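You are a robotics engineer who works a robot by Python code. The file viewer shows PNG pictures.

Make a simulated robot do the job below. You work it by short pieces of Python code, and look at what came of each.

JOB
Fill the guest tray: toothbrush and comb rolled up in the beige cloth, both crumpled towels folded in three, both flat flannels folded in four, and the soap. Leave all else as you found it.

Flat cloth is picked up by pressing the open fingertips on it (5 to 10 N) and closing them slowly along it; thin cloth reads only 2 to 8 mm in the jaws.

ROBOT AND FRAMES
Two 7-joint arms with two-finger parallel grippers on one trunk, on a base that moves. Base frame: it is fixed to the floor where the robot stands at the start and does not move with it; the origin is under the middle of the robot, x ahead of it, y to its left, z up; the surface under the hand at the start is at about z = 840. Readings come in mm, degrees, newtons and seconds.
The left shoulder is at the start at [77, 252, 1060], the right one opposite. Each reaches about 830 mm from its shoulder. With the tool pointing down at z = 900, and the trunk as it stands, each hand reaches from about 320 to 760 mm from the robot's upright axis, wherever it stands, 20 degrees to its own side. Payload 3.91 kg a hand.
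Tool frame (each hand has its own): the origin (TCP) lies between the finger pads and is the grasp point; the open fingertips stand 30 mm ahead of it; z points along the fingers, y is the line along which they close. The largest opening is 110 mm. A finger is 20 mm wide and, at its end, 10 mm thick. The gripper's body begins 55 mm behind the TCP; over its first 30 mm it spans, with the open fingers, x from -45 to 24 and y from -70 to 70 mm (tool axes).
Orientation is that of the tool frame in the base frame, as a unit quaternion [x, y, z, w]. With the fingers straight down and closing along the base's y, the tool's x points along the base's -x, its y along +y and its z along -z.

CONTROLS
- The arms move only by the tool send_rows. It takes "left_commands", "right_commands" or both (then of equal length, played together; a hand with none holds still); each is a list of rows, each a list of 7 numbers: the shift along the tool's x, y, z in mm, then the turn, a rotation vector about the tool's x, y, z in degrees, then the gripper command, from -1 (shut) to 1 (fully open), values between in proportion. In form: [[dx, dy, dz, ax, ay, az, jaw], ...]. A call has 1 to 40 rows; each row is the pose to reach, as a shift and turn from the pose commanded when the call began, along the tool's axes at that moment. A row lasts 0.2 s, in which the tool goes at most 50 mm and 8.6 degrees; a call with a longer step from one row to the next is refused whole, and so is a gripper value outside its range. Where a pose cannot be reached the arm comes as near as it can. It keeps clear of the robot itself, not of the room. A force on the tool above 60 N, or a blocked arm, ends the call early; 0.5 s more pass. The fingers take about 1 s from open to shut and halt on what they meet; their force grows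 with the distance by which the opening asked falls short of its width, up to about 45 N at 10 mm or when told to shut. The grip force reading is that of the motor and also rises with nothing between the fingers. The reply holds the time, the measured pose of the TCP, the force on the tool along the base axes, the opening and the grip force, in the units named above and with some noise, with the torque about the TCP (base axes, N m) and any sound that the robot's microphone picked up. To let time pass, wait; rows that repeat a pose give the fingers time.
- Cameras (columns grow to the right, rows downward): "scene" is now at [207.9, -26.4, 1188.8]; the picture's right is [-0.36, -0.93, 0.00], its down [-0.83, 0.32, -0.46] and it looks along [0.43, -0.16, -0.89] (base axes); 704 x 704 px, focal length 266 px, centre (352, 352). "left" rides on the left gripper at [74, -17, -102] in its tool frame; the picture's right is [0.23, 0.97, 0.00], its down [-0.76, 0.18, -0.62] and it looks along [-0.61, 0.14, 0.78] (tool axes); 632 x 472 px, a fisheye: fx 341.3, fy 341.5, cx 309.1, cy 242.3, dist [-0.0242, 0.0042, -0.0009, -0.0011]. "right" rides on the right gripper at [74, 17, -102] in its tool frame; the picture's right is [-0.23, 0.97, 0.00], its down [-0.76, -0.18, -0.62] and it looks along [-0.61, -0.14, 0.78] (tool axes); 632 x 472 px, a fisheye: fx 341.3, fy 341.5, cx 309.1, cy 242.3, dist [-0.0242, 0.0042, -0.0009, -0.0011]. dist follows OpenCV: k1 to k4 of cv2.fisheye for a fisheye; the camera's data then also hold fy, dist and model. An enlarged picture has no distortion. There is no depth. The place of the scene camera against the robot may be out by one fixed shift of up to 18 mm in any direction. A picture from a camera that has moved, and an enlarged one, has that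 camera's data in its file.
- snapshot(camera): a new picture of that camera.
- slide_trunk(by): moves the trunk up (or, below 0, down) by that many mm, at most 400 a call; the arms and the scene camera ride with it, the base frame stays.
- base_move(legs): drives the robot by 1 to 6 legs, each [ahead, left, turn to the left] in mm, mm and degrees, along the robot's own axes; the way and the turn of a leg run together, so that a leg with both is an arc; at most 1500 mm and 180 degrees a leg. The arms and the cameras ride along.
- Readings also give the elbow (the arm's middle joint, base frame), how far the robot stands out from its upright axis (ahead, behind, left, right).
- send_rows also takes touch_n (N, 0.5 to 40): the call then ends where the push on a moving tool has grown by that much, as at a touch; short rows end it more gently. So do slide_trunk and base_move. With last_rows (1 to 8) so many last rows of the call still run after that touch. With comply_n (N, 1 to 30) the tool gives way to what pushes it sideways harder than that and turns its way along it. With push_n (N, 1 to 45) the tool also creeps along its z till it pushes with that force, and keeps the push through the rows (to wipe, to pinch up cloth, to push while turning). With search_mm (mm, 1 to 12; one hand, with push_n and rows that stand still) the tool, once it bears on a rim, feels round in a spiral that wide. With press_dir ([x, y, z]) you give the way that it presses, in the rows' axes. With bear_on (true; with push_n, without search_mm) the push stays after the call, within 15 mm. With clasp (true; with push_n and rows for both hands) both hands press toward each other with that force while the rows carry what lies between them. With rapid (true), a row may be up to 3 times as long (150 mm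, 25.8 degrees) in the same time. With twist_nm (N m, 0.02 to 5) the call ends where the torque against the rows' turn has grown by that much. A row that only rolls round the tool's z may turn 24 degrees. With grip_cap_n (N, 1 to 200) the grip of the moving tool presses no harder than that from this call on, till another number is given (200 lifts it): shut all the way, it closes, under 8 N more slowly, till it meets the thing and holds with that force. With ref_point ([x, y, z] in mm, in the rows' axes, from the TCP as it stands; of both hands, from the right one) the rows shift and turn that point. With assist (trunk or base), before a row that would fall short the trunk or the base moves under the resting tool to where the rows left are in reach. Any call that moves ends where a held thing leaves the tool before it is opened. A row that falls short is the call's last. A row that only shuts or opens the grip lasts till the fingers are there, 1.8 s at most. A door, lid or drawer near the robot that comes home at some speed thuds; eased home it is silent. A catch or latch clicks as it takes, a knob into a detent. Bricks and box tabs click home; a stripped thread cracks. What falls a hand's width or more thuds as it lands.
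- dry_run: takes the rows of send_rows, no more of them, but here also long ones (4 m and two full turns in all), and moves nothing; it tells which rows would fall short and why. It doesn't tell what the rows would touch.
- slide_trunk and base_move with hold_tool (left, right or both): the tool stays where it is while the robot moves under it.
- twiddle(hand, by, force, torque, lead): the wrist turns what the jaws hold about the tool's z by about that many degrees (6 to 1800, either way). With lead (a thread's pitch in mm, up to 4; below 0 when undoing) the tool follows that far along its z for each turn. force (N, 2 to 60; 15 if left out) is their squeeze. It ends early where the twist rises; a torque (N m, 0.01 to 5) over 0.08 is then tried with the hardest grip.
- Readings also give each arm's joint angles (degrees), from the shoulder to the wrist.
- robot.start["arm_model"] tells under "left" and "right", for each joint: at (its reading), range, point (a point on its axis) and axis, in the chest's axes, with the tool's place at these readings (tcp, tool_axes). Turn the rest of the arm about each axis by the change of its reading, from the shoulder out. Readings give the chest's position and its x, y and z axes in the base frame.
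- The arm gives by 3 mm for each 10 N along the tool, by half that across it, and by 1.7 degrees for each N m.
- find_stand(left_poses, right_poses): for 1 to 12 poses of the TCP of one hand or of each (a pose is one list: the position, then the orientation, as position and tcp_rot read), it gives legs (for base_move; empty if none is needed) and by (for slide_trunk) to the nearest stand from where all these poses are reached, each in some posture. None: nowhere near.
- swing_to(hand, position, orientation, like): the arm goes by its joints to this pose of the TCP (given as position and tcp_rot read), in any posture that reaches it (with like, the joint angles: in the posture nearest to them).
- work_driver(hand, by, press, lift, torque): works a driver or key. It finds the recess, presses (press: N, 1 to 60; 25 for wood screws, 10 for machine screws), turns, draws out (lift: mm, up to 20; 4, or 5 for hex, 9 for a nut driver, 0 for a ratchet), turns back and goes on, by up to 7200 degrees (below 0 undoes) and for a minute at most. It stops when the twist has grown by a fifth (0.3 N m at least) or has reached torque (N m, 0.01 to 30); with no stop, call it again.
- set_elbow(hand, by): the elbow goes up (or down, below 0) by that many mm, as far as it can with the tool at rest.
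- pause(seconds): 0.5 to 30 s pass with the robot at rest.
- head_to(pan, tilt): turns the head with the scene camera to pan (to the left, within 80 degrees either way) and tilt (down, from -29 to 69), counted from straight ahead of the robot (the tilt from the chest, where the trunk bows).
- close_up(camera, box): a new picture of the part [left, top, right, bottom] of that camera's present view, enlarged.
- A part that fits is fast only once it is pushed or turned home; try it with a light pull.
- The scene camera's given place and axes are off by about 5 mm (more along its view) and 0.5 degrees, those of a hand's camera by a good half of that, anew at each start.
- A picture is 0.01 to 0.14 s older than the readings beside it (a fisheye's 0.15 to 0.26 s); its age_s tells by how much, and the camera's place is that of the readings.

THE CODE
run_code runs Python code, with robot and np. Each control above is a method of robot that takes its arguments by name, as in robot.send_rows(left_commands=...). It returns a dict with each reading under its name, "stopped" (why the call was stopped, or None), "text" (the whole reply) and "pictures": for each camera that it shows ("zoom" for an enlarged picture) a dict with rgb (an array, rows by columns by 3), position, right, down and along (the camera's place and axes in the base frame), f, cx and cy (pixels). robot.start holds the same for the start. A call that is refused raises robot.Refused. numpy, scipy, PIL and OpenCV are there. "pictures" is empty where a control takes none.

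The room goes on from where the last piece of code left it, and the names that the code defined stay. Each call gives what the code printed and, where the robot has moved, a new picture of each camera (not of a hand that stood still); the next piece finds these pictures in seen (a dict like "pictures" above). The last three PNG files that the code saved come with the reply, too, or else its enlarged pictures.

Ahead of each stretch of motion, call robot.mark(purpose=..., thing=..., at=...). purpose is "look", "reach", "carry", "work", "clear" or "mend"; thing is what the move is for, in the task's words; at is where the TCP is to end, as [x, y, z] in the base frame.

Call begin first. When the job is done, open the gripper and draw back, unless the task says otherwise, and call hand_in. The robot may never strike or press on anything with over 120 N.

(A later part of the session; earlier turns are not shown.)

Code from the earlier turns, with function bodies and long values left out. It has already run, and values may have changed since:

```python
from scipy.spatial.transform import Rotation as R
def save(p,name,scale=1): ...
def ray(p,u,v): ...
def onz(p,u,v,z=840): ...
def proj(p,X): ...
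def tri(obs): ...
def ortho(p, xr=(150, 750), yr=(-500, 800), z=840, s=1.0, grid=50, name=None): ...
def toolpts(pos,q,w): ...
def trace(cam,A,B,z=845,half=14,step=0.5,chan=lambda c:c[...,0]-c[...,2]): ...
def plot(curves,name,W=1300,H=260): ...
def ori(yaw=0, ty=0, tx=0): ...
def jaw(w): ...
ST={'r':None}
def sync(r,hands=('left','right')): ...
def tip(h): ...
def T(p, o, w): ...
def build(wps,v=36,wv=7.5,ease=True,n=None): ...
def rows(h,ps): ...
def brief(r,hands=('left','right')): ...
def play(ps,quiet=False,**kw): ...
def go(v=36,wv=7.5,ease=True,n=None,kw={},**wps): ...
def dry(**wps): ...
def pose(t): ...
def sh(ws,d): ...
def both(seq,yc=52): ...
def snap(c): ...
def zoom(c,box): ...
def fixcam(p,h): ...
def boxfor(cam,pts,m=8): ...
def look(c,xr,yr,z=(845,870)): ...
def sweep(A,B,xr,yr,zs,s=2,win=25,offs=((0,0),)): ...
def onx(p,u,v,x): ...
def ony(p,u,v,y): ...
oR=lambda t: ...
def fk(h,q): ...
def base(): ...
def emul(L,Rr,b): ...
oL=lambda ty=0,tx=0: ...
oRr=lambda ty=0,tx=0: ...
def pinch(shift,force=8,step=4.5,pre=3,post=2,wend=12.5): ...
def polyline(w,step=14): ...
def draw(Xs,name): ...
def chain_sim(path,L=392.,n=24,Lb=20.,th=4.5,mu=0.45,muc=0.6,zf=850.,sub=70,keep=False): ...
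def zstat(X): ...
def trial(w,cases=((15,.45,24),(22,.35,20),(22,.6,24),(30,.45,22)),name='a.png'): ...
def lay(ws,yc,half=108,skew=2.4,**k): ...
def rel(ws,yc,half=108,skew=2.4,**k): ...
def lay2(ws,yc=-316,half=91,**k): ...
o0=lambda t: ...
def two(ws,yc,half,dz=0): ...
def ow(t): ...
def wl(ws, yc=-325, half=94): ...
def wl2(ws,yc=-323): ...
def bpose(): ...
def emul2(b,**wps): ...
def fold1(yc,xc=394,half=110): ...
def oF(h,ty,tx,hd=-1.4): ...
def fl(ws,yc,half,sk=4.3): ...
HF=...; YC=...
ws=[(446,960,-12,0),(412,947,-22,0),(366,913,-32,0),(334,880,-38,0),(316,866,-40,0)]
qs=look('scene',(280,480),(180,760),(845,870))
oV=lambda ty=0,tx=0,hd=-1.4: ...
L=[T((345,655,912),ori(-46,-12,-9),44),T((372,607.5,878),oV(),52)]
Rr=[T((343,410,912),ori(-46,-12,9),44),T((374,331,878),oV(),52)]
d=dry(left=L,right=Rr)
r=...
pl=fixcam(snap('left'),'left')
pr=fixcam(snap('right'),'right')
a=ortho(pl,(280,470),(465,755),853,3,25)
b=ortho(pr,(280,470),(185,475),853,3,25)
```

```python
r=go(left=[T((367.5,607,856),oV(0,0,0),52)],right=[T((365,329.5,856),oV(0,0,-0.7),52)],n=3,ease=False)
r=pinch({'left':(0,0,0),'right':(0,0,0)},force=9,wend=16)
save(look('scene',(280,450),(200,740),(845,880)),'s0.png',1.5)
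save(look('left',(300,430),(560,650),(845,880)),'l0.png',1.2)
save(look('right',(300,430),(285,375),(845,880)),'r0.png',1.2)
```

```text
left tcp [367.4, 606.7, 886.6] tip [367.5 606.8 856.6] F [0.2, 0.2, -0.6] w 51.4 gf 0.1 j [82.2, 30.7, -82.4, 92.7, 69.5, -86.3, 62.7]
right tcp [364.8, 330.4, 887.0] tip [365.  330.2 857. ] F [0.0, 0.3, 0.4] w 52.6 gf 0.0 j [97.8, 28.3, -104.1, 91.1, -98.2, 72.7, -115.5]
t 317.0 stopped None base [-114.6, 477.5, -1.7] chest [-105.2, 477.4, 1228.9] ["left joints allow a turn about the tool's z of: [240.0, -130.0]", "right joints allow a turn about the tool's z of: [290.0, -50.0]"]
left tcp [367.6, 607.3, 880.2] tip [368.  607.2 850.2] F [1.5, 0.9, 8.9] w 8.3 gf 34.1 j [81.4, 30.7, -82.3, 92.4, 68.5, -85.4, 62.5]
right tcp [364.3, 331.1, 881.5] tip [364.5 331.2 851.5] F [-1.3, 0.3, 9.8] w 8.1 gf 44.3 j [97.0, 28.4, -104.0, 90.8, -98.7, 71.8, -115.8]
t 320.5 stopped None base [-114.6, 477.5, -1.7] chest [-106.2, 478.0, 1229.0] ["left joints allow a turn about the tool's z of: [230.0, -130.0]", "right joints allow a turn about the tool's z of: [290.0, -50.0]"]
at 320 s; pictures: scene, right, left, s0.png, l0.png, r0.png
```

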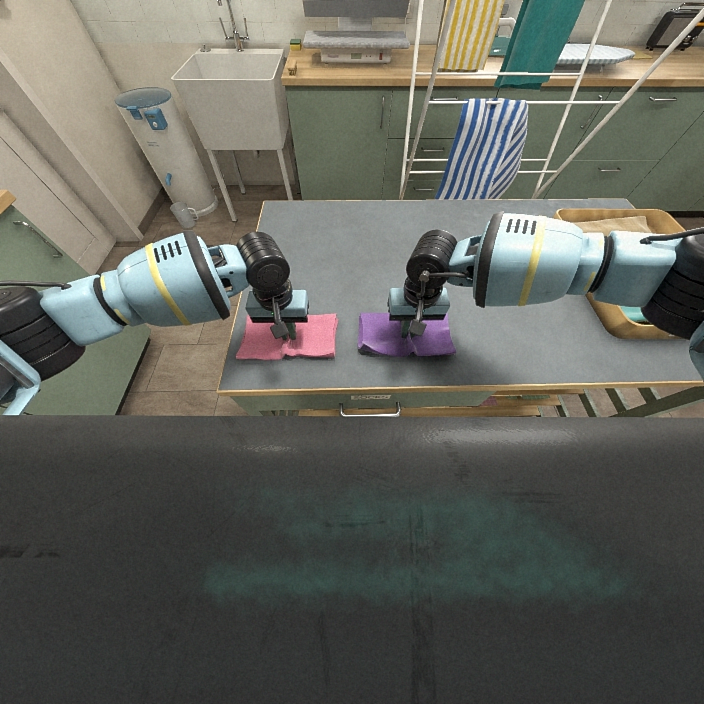

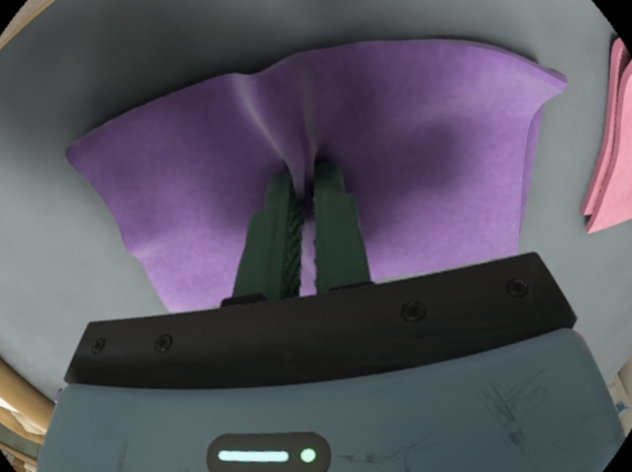

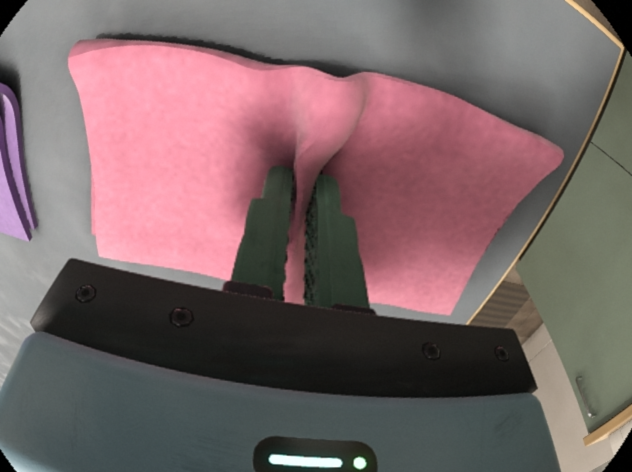

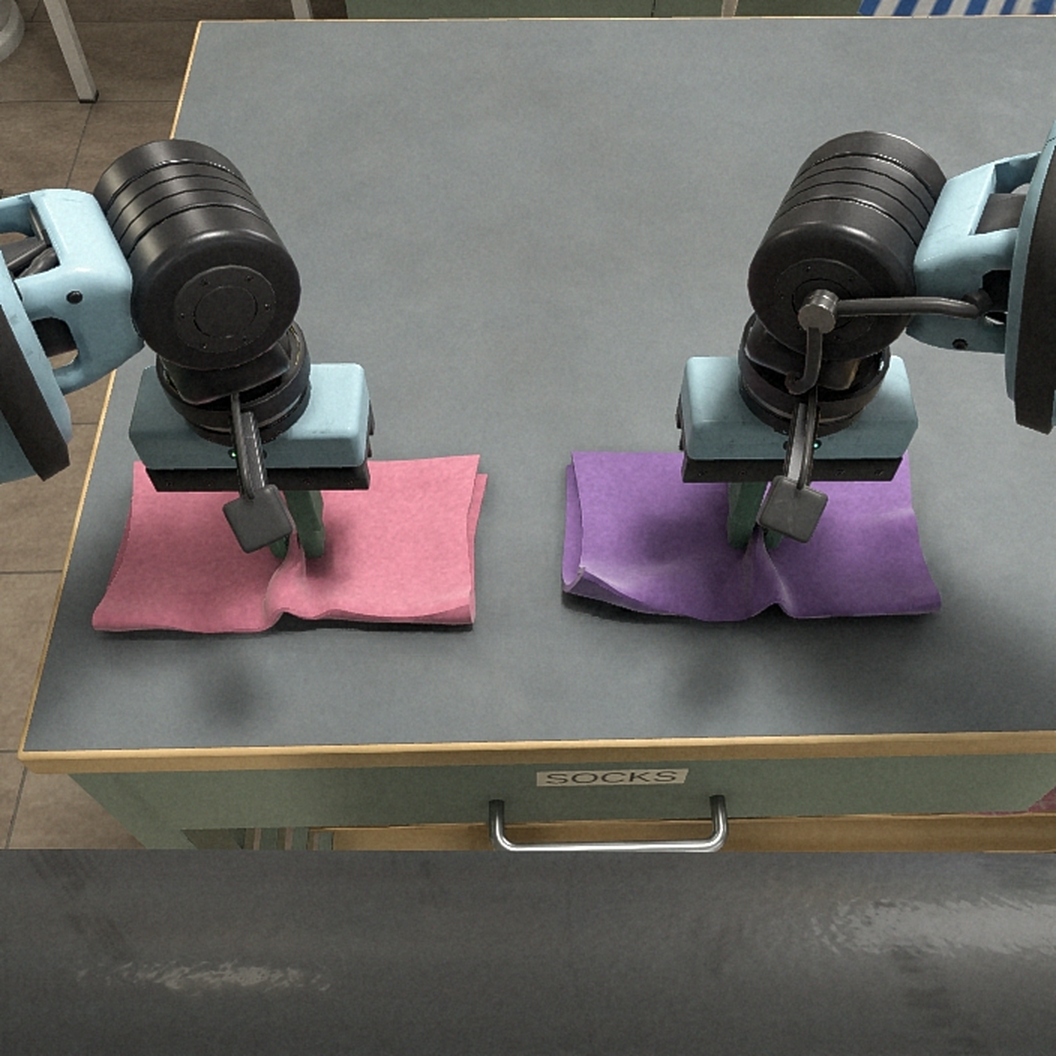

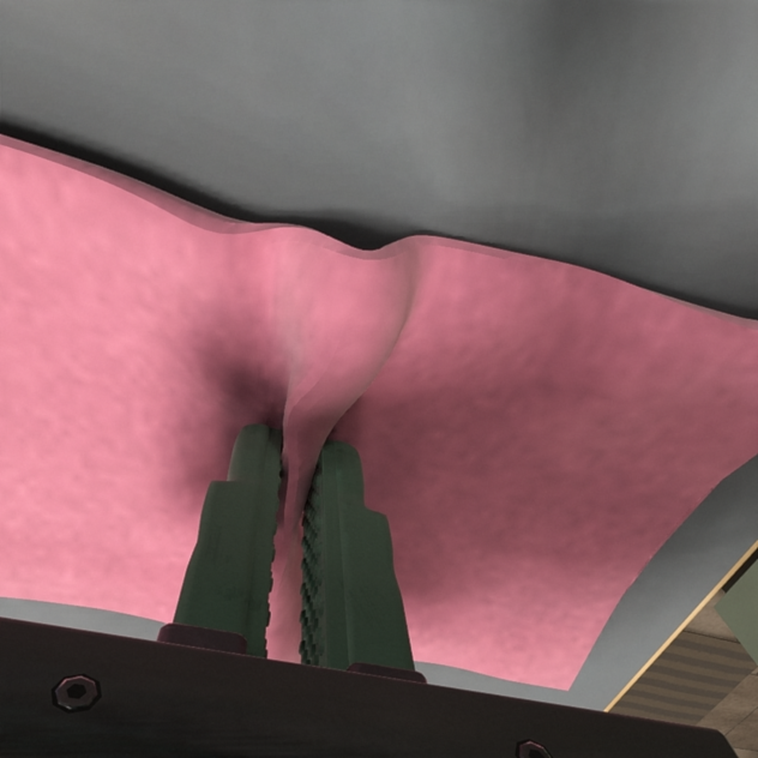

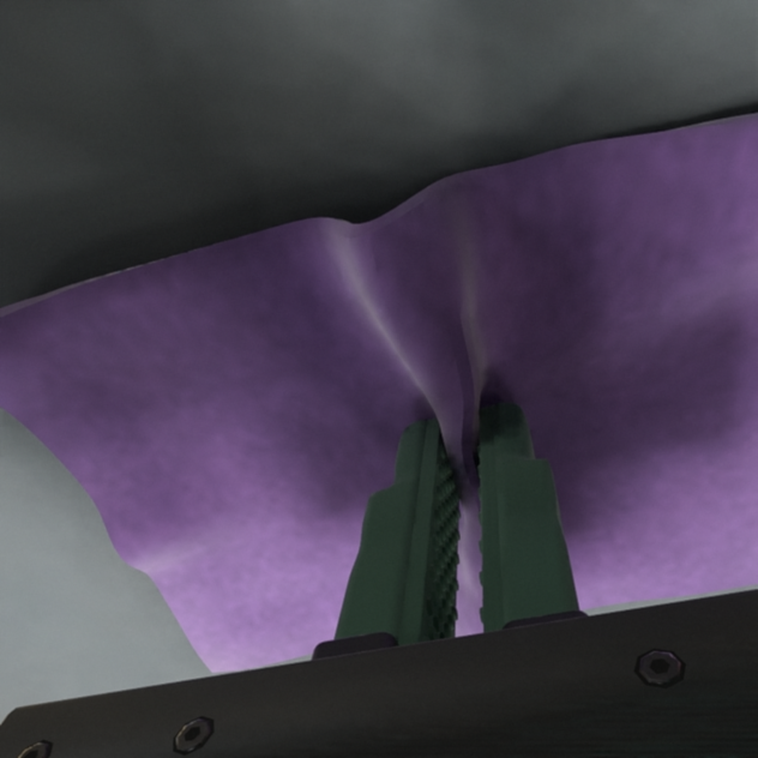

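```python
robot.mark(purpose='carry',thing='flannels',at=[400,607,1065])
r=go(left=[T((368,607,880),oV(0,0,0),0),T((372,607,960),oV(0,0,0),0),T((400,607,1035),oV(0,0,0),0)],right=[T((364.5,331,880),oV(0,0,-0.7),0),T((369,331,960),oV(0,0,-0.7),0),T((400,331,1035),oV(0,0,-0.7),0)],v=[14,22,28])
sync(r)
save(look('scene',(330,470),(560,660),(900,1050)),'s0.png',1.2)
save(look('scene',(330,470),(280,380),(900,1050)),'s1.png',1.2)
```

```text
left tcp [401.8, 606.1, 1059.7] tip [ 401.5  606.2 1029.7] F [-0.2, -0.2, -0.7] w 7.5 gf 32.0 j [97.3, 28.1, -73.2, 88.9, 82.6, -103.0, 60.4]
right tcp [402.1, 330.8, 1060.9] tip [ 401.9  330.6 1030.9] F [-0.4, 0.3, -0.1] w 7.3 gf 40.8 j [111.8, 27.4, -94.2, 86.3, -84.3, 89.5, -122.6]
t 322.9 stopped None base [-114.6, 477.5, -1.7] chest [-105.1, 477.7, 1228.8] ["left joints allow a turn about the tool's z of: [230.0, -110.0]", "right joints allow a turn about the tool's z of: [310.0, -50.0]"]
at 324 s; pictures: scene, right, left, s0.png, s1.png
```

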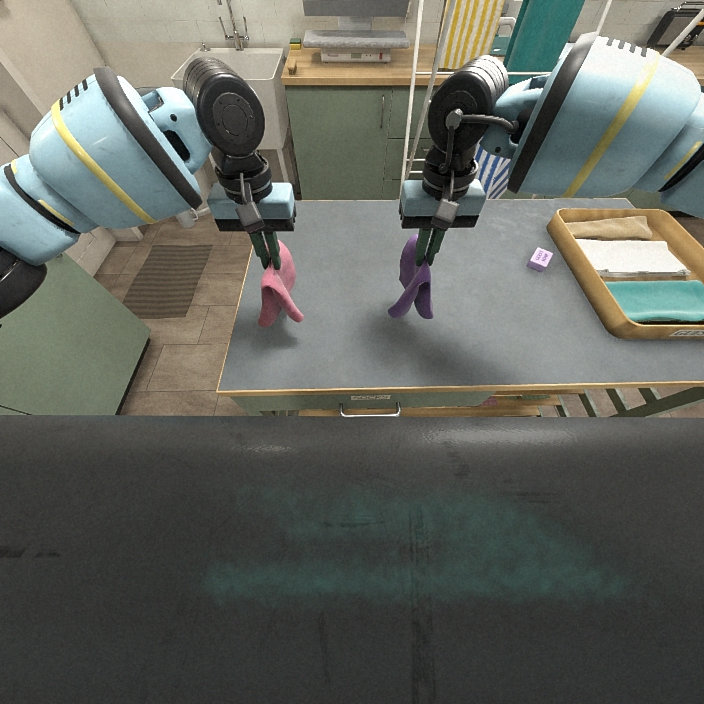

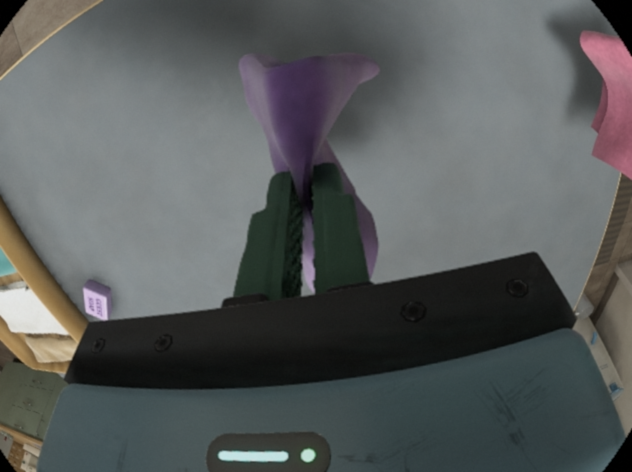

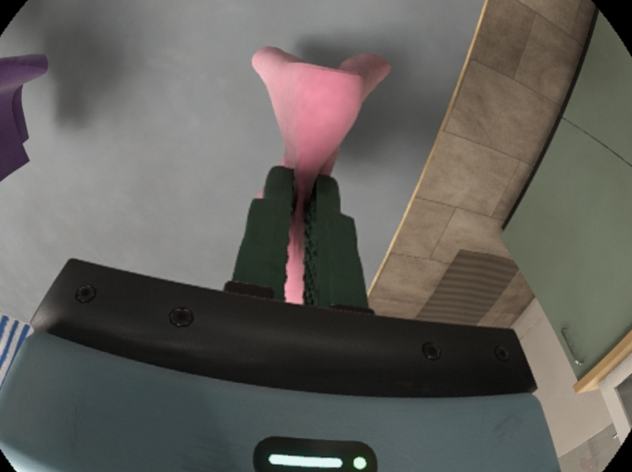

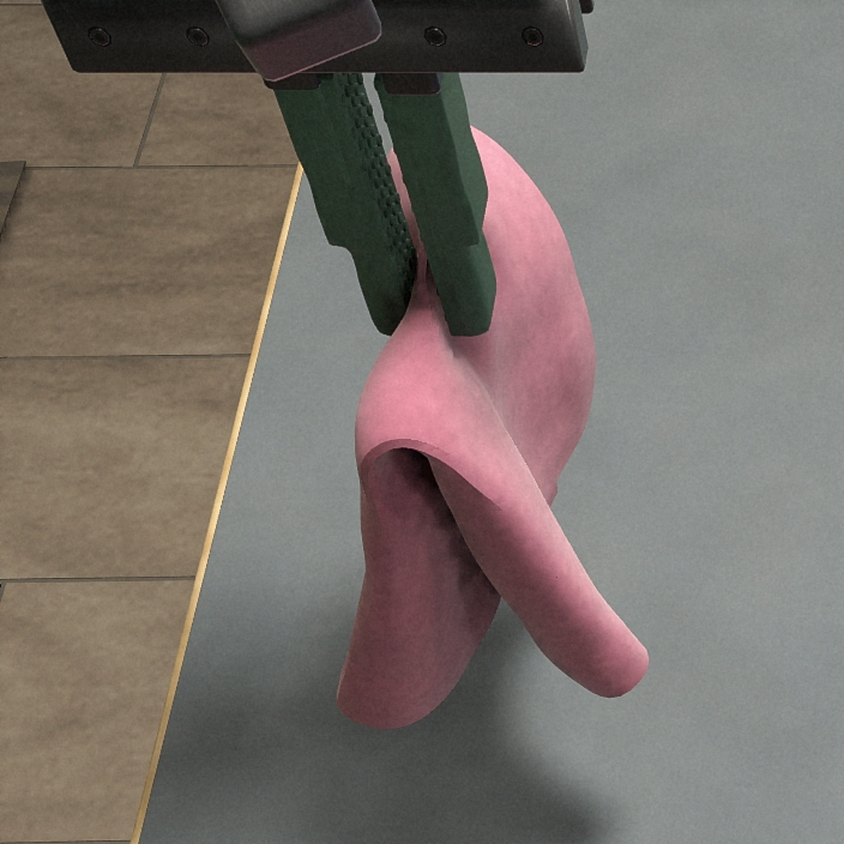

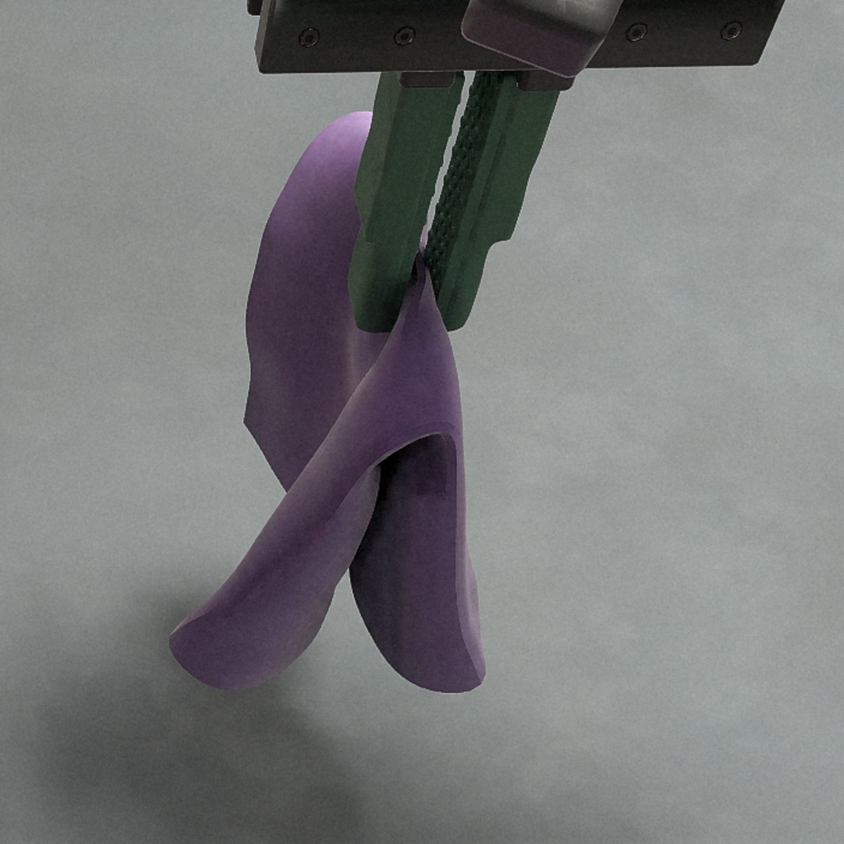

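```python
def layF(h,x,yend,ws,hd=-1.4):
    sg=1 if h=='left' else -1
    return [T((x+0.024*(yend-sg*d+322),yend-sg*d,z),oV(0,-sg*t,hd),w) for d,z,t,w in ws]
WS=[(150,1010,30,0),(150,985,50,0),(140,958,55,0),(90,935,55,0),(35,905,55,0),(0,886,55,0),(-25,905,55,25),(-40,950,35,30)]
for b in [(-60,-300,-1.4),(-90,-300,-1.4),(-40,-300,-1.4)]:
    print(b)
    emul2(b,right=layF('right',601,-425,WS))
    emul2(b,left=layF('left',443,-205,WS))
    emul2(b,left=[T((615,-75,900),ori(-40,0,0),60),T((615,-75,848),ori(-40,0,0),60),T((600,-235,940),ori(-10,0,0),30),T((600,-235,870),ori(0,0,0),30)])
```

```text
(-60, -300, -1.4)
right hand would fall short: row 1, 2, 3, 4, 5, 6, 7, 8 (row 1: the arm is stretched; short by 20.0 mm and 3.0 degrees; another posture of the arm reaches the last pose; with assist the robot looks for a place from which the rows are in reach)
every row is in reach
left hand would fall short: row 1, 2, 3, 4 (row 1: the arm is stretched; short by 9.0 mm and 2.0 degrees; the last pose is in reach with the trunk moved by -50.0 mm; with assist the robot looks for a place from which the rows are in reach)
(-90, -300, -1.4)
right hand would fall short: row 1, 2, 3, 4, 5, 6, 7, 8 (row 1: the arm is stretched; short by 56.0 mm and 7.0 degrees; the last pose is in reach with the trunk moved by -50.0 mm; with assist the robot looks for a place from which the rows are in reach)
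every row is in reach
left hand would fall short: row 1, 2, 3, 4 (row 1: the arm is stretched; short by 44.0 mm and 7.0 degrees; the last pose is in reach with the trunk moved by -150.0 mm; with assist the robot looks for a place from which the rows are in reach)
(-40, -300, -1.4)
right hand would fall short: row 5, 6, 7, 8 (row 5: joint 7 at its end (1 is at the shoulder); short by 58.0 mm and 0.0 degrees; another posture of the arm reaches the last pose; with assist the robot looks for a place from which the rows are in reach)
every row is in reach
left hand would fall short: row 4 (row 4: the arm is stretched; short by 20.0 mm and 3.0 degrees; the last pose is in reach with the trunk moved by -150.0 mm; with assist the robot looks for a place from which the rows are in reach)
at 326 s; pictures: scene
```

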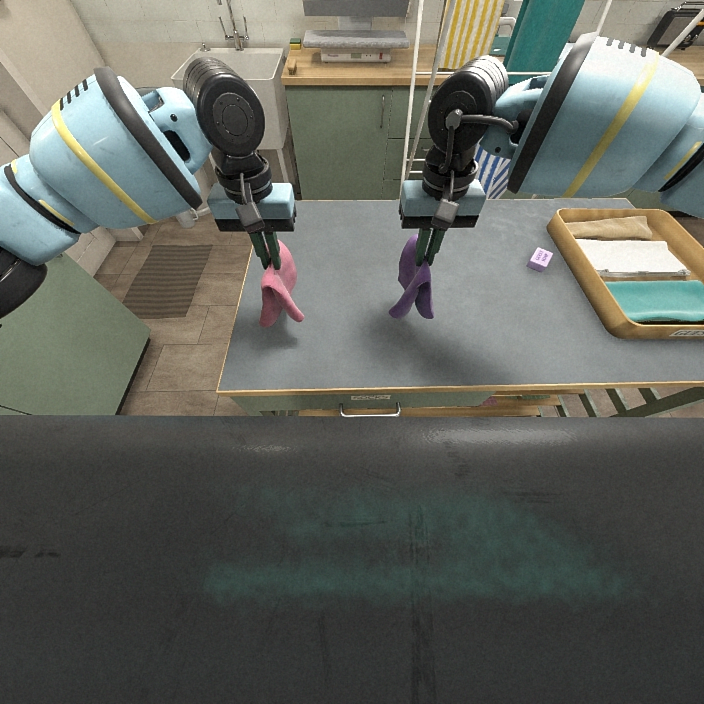

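```python
def short(b,**k):
    import io,contextlib
    with contextlib.redirect_stdout(io.StringIO()): d=emul2(b,**k)
    return d['text'][:150]
for tmax in (55,45):
  WS=[(150,1010,25,0),(150,985,tmax-5,0),(140,958,tmax,0),(90,935,tmax,0),(35,905,tmax,0),(0,886,tmax,0),(-25,905,tmax,25)]
  for b in [(-60,-300,-1.4),(-60,-400,-1.4),(-35,-330,-1.4),(-35,-400,-1.4),(-60,-220,-1.4)]:
    print(tmax,b)
    print('  R teal',short(b,right=layF('right',443,-425,WS)))
    print('  L white',short(b,left=layF('left',601,-215,WS)))
    print('  R white',short(b,right=layF('right',601,-425,WS)))
print(robot.start['arm_model']['right'])
```

```text
55 (-60, -300, -1.4)
  R teal every row is in reach
  L white left hand would fall short: row 1, 2, 3, 4, 5, 6, 7 (row 1: the arm is stretched; short by 33.0 mm and 3.0 degrees; the last pose is in reach with the
  R white right hand would fall short: row 1, 2, 3, 4, 5, 6, 7 (row 1: the arm is stretched; short by 26.0 mm and 3.0 degrees; the last pose is in reach with th
55 (-60, -400, -1.4)
  R teal right hand would fall short: row 1 (row 1: the arm would meet the other arm; short by 11.0 mm and 1.0 degrees; another posture of the arm reaches the 
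  L white left hand would fall short: row 3, 4, 5, 6, 7 (row 3: the arm is stretched; short by 7.0 mm and 1.0 degrees; the last pose is in reach with the trunk 
  R white right hand would fall short: row 1, 2, 3, 4, 5, 6, 7 (row 1: the arm is stretched; short by 80.0 mm and 7.0 degrees; the last pose is in reach with th
55 (-35, -330, -1.4)
  R teal every row is in reach
  L white left hand would fall short: row 6 (row 6: the arm is stretched; short by 8.0 mm and 0.0 degrees; another posture of the arm reaches the last pose; wit
  R white right hand would fall short: row 1, 5, 6, 7 (row 1: the arm is stretched; short by 5.0 mm and 0.0 degrees; another posture of the arm reaches the last
55 (-35, -400, -1.4)
  R teal right hand would fall short: row 1 (row 1: the arm would meet the other arm; short by 9.0 mm and 1.0 degrees; another posture of the arm reaches the l
  L white left hand would fall short: row 6, 7 (row 6: the arm is stretched; short by 30.0 mm and 0.0 degrees; the last pose is in reach with the trunk moved by
  R white right hand would fall short: row 1, 2, 3, 4, 5, 6, 7 (row 1: the arm is stretched; short by 49.0 mm and 4.0 degrees; another posture of the arm reache
55 (-60, -220, -1.4)
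  R teal every row is in reach
  L white left hand would fall short: row 1, 2, 3, 4, 5, 6, 7 (row 1: the arm is stretched; short by 79.0 mm and 7.0 degrees; the last pose is in reach with the
  R white right hand would fall short: row 3, 4, 5, 6, 7 (row 3: joint 7 at its end (1 is at the shoulder); short by 32.0 mm and 5.0 degrees; the last pose is i
45 (-60, -300, -1.4)
  R teal every row is in reach
  L white left hand would fall short: row 1, 2, 3, 4, 5, 6, 7 (row 1: the arm is stretched; short by 33.0 mm and 3.0 degrees; the last pose is in reach with the
  R white right hand would fall short: row 1, 2, 3, 4, 5, 6, 7 (row 1: the arm is stretched; short by 26.0 mm and 3.0 degrees; the last pose is in reach with th
45 (-60, -400, -1.4)
  R teal right hand would fall short: row 1 (row 1: the arm would meet the other arm; short by 11.0 mm and 1.0 degrees; another posture of the arm reaches the 
  L white left hand would fall short: row 5, 6, 7 (row 5: the arm is stretched; short by 63.0 mm and 0.0 degrees; the last pose is in reach with the trunk moved
  R white right hand would fall short: row 1, 2, 3, 4, 5, 6, 7 (row 1: the arm is stretched; short by 80.0 mm and 7.0 degrees; the last pose is in reach with th
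45 (-35, -330, -1.4)
  R teal every row is in reach
  L white every row is in reach
  R white right hand would fall short: row 1, 6 (row 1: the arm is stretched; short by 5.0 mm and 0.0 degrees; another posture of the arm reaches the last pose;
45 (-35, -400, -1.4)
  R teal right hand would fall short: row 1 (row 1: the arm would meet the other arm; short by 9.0 mm and 1.0 degrees; another posture of the arm reaches the l
  L white every row is in reach
  R white right hand would fall short: row 1, 2, 3, 4 (row 1: the arm is stretched; short by 49.0 mm and 4.0 degrees; another posture of the arm reaches the las
45 (-60, -220, -1.4)
  R teal every row is in reach
  L white left hand would fall short: row 1, 2, 3, 4, 5, 6, 7 (row 1: the arm is stretched; short by 79.0 mm and 7.0 degrees; the last pose is in reach with the
  R white right hand would fall short: row 3, 4, 5, 6, 7 (row 3: joint 7 at its end (1 is at the shoulder); short by 8.0 mm and 1.0 degrees; the last pose is in
{'at': [144.63, 28.24, -84.92, 109.2, -66.15, 97.75, -96.39], 'range': [[-66.0, 170.0], [-23.0, 147.0], [-147.0, 147.0], [2.0, 144.0], [-164.0, 164.0], [-115.0, 115.0], [-172.0, 172.0]], 'point': [[20.0, -182.0, 0.0], [20.0, -252.0, 0.0], [70.9, -299.2, 71.7], [195.8, -383.1, 252.1], [214.3, -291.1, 294.0], [218.9, -85.5, 330.6], [248.3, -85.4, 284.1]], 'axis': [[0.0, -1.0, 0.0], [0.8154, 0.0, -0.5789], [0.51, -0.4731, 0.7184], [-0.8364, -0.078, 0.5425], [0.0218, 0.9843, 0.1751], [-0.8391, 0.1132, -0.5321], [0.5356, 0.0014, -0.8445]], 'slides': [False, False, False, False, False, False, False], 'tcp': [320.6, -85.2, 170.1], 'tool_axes': [[-0.8445, 0.002, -0.5356], [0.0009, 1.0, 0.0022], [0.5356, 0.0014, -0.8445]]}
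at 326 s; pictures: scene
```

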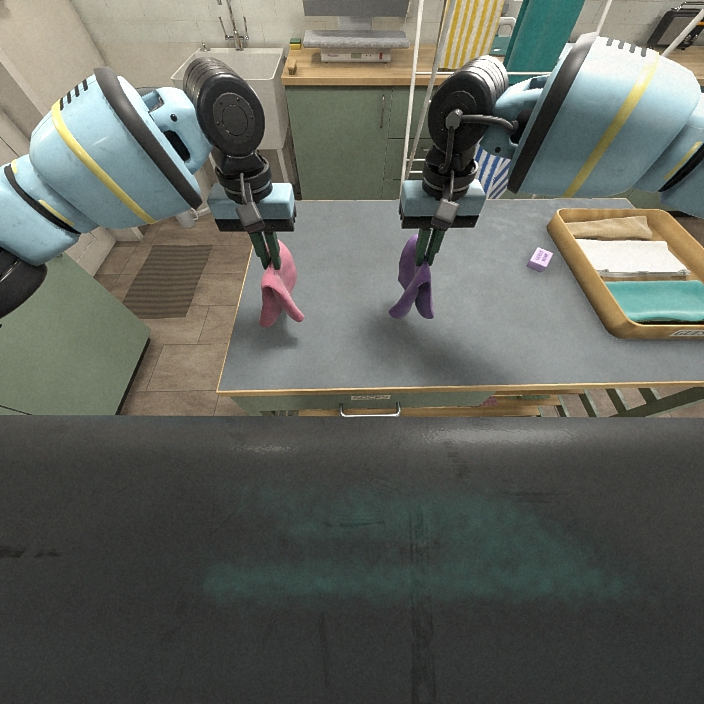

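```python
robot.mark(purpose='carry',thing='flannels',at=[465,-190,1060])
r=robot.base_move(legs=[[86,-792,0]]); sync(r); brief(r)
r=robot.slide_trunk(by=-145,hold_tool='both'); sync(r); brief(r)
qs=look('scene',(340,790),(-500,-30),(850,900)); save(qs,'s0.png',1.4)
```

```text
left tcp [456.8, -223.3, 1059.6] tip [ 456.5 -223.2 1029.6] F [-0.1, 0.0, -0.6] w 7.5 gf 31.4 j [97.3, 28.1, -73.2, 89.0, 82.6, -103.0, 60.6]
right tcp [446.4, -497.8, 1060.3] tip [ 446.2 -498.  1030.3] F [-0.5, 0.1, 0.2] w 7.3 gf 40.8 j [111.7, 27.4, -94.2, 86.4, -84.4, 89.5, -122.6]
t 333.4 stopped None base [-67.5, -334.0, -3.5] chest [-54.3, -332.8, 1228.9] []
left tcp [456.6, -223.8, 1061.4] tip [ 456.4 -223.7 1031.4] F [-0.3, 0.2, -0.6] w 7.5 gf 32.0 j [128.7, 27.9, -68.0, 91.5, 97.9, -115.2, 68.1]
right tcp [446.5, -498.4, 1062.0] tip [ 446.3 -498.6 1032. ] F [-0.5, 0.2, 0.0] w 7.3 gf 41.9 j [137.9, 28.0, -81.6, 88.9, -75.3, 106.5, -117.5]
t 336.1 stopped None base [-67.5, -334.2, -3.6] chest [-8.8, -336.3, 1081.0] []
at 336 s; pictures: scene, right, left, s0.png
```

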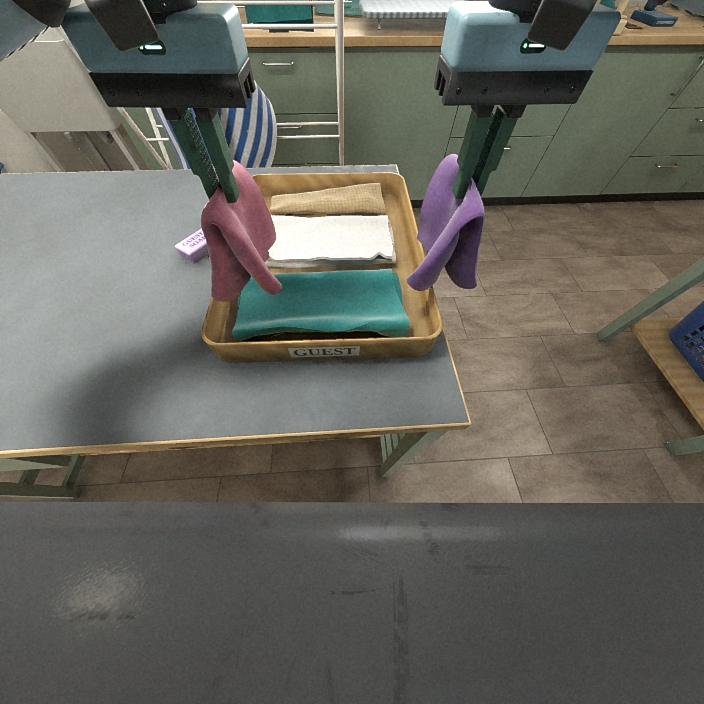

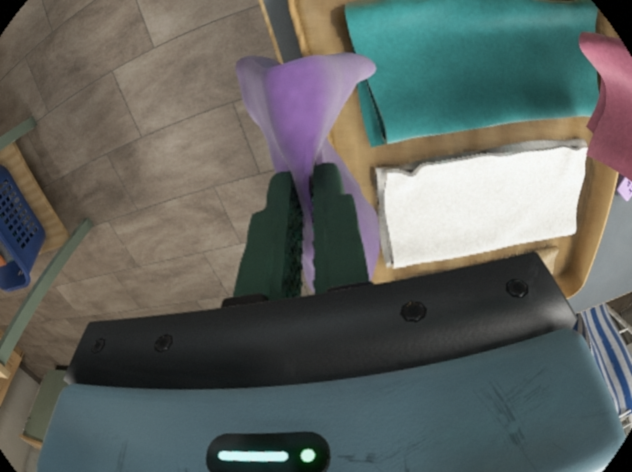

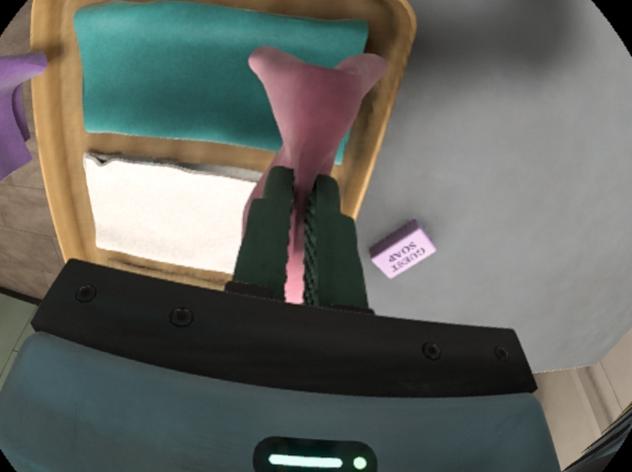

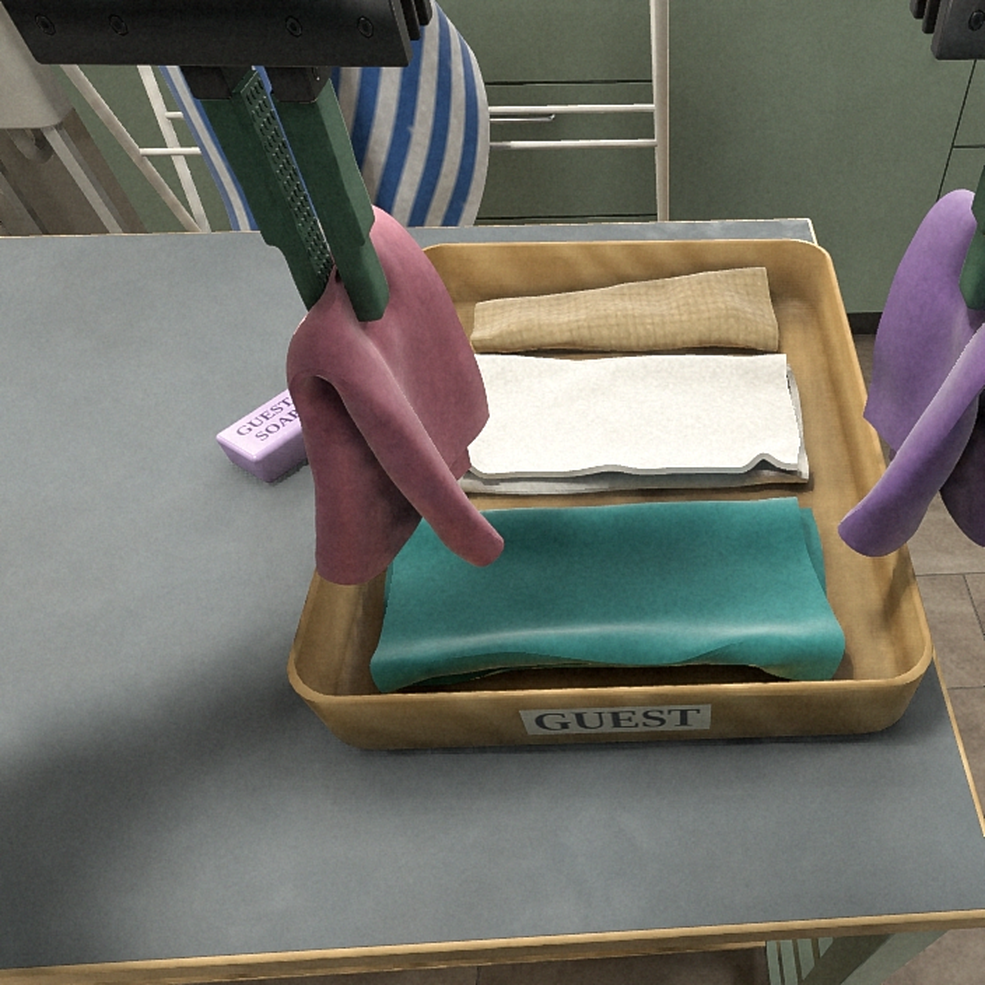

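```python
WS=[(150,1000,35,0),(150,985,52,0),(140,958,55,0),(90,935,55,0),(35,905,55,0),(0,886,55,0),(-25,905,55,25)]
d=dry(left=layF('left',602,-215,WS))
d2=dry(right=layF('right',443,-422,WS[2:]))
if 'every row' in d['text']:
    robot.mark(purpose='carry',thing='pink flannel',at=[601,-340,1003])
    r=go(left=[T((540,-300,1015),oV(0,-20),0)]+layF('left',602,-215,[(152,988,52,0)]),v=28)
    save(look('scene',(520,680),(-470,-280),(860,1000)),'s0.png',1.4)
```

```text
every row is in reach
every row is in reach
left tcp [601.4, -343.1, 1004.2] tip [ 600.9 -366.7  985.7] F [-0.4, 0.5, -1.1] w 7.2 gf 28.7 j [113.0, 16.5, -58.2, 56.5, 106.6, -76.1, 38.0]
t 340.7 stopped None base [-67.5, -334.2, -3.6] chest [-8.5, -336.3, 1079.4] ["left joints allow a turn about the tool's z of: [210.0, -140.0]"]
at 341 s; pictures: scene, left, s0.png
```

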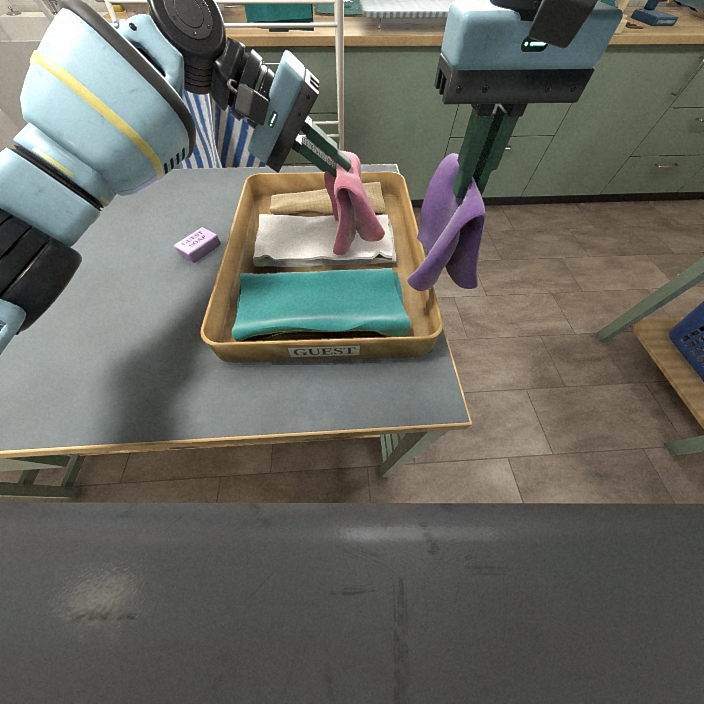

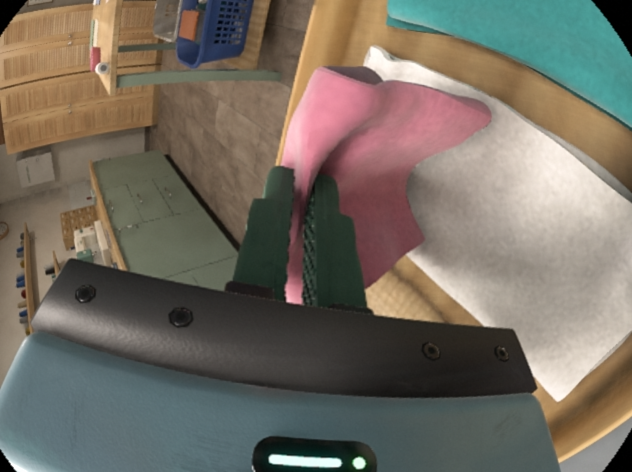

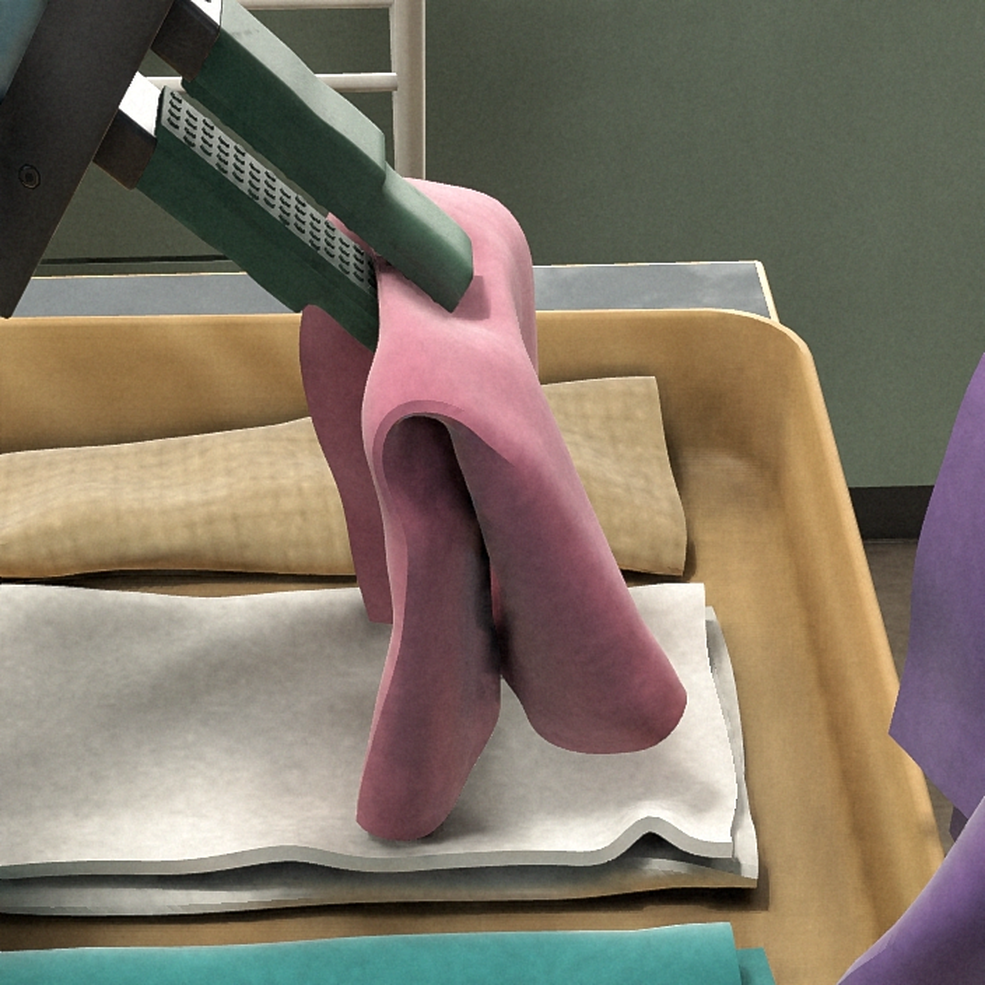

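```python
robot.mark(purpose='work',thing='pink flannel',at=[605,-190,903])
r=go(left=layF('left',603,-215,[(145,978,53,0),(110,968,55,0),(72,948,55,0)]),v=[10,16,16])
save(look('scene',(520,680),(-440,-250),(860,970)),'s0.png',1.4)
```

```text
left tcp [604.4, -261.7, 963.4] tip [ 604.  -286.2  946.1] F [-0.4, 0.3, -0.9] w 7.2 gf 29.2 j [105.5, 25.7, -53.5, 60.4, 109.0, -78.1, 30.4]
t 342.8 stopped None base [-67.5, -334.2, -3.6] chest [-8.5, -336.3, 1079.4] ["left joints allow a turn about the tool's z of: [200.0, -150.0]"]
at 343 s; pictures: scene, left, s0.png
```

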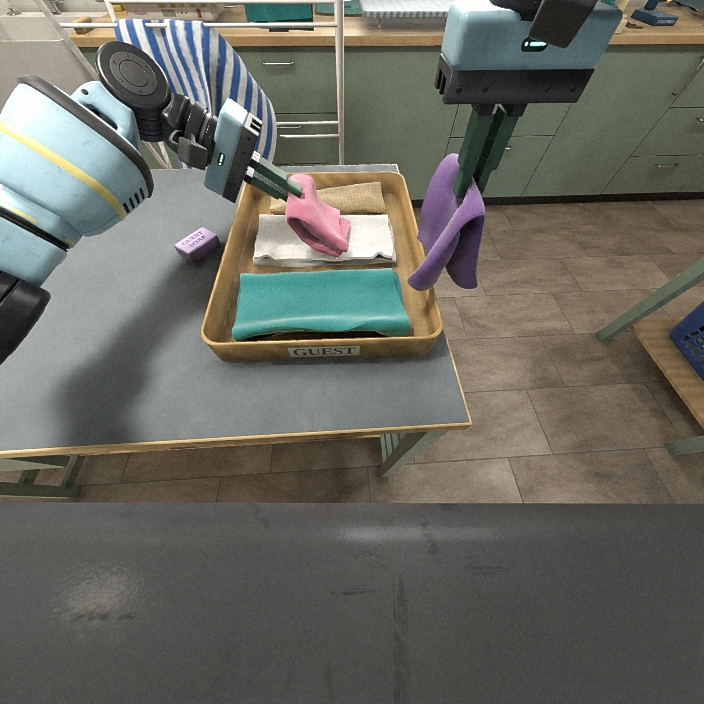

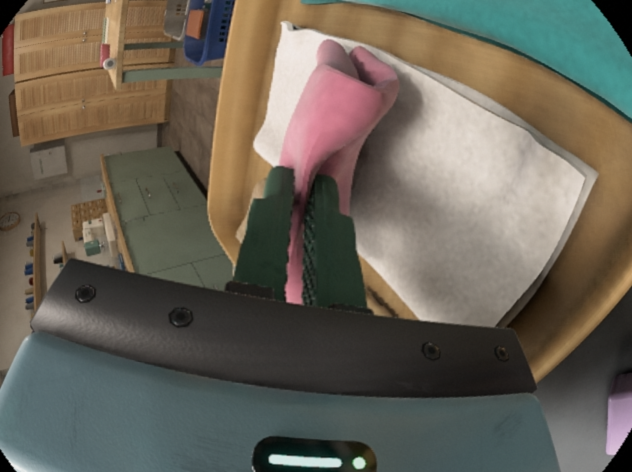

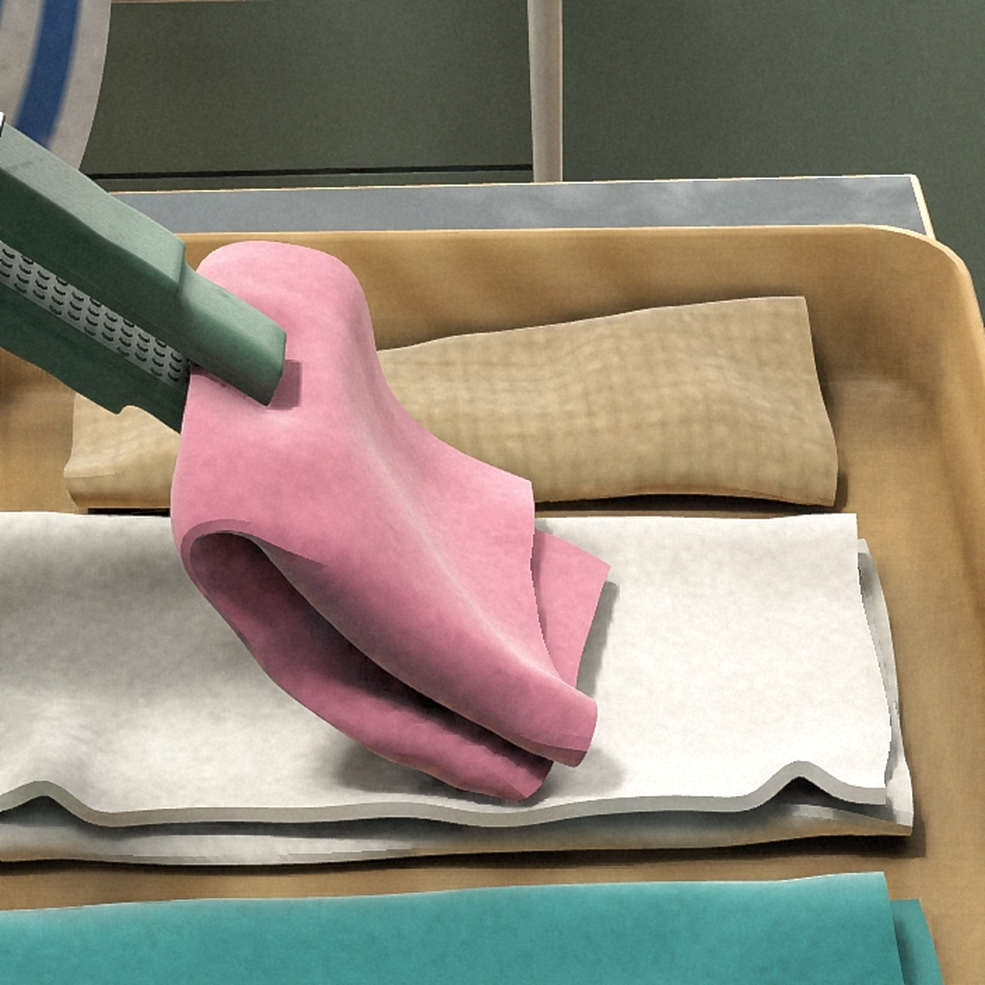

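```python
r=go(left=layF('left',603,-215,[(42,920,54,0),(22,897,52,0),(14,888,51,0)]),v=[16,14,10])
save(look('scene',(520,680),(-400,-190),(860,920)),'s0.png',1.3)
r=go(left=layF('left',603,-215,[(13,888,51,24)]),n=2,ease=False)
robot.mark(purpose='clear',thing='pink flannel',at=[590,-150,965])
r=go(left=layF('left',603,-215,[(-8,903,50,26),(-30,925,44,28)])+[T((590,-160,950),oV(-3,-30),30)],v=[14,18,24])
save(look('scene',(520,680),(-400,-190),(860,920)),'s1.png',1.3)
save(look('left',(520,680),(-380,-200),(860,900)),'l0.png',1.3)
```

```text
left tcp [605.7, -205.4, 905.4] tip [ 605.2 -228.8  886.6] F [-0.1, 0.0, -0.7] w 7.2 gf 28.5 j [101.8, 30.5, -55.5, 58.8, 109.5, -79.4, 22.9]
t 344.8 stopped None base [-67.5, -334.2, -3.6] chest [-8.5, -336.4, 1079.6] ["left joints allow a turn about the tool's z of: [190.0, -150.0]"]
left tcp [605.7, -204.5, 905.3] tip [ 605.2 -227.7  886.3] F [-0.2, 0.3, -0.7] w 24.3 gf 0.0 j [102.0, 30.5, -55.7, 58.8, 109.2, -79.5, 23.0]
t 346.0 stopped None base [-67.5, -334.2, -3.6] chest [-8.6, -336.3, 1079.6] ["left joints allow a turn about the tool's z of: [190.0, -150.0]"]
left tcp [589.1, -144.4, 973.7] tip [ 590.1 -159.5  947.8] F [-0.2, 0.4, -0.6] w 30.3 gf 0.1 j [113.5, 36.9, -60.8, 68.1, 98.7, -91.3, 33.2]
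t 347.9 stopped None base [-67.5, -334.2, -3.6] chest [-8.5, -336.3, 1079.6] ["left joints allow a turn about the tool's z of: [200.0, -140.0]"]
at 348 s; pictures: scene, left, s0.png, s1.png, l0.png
```

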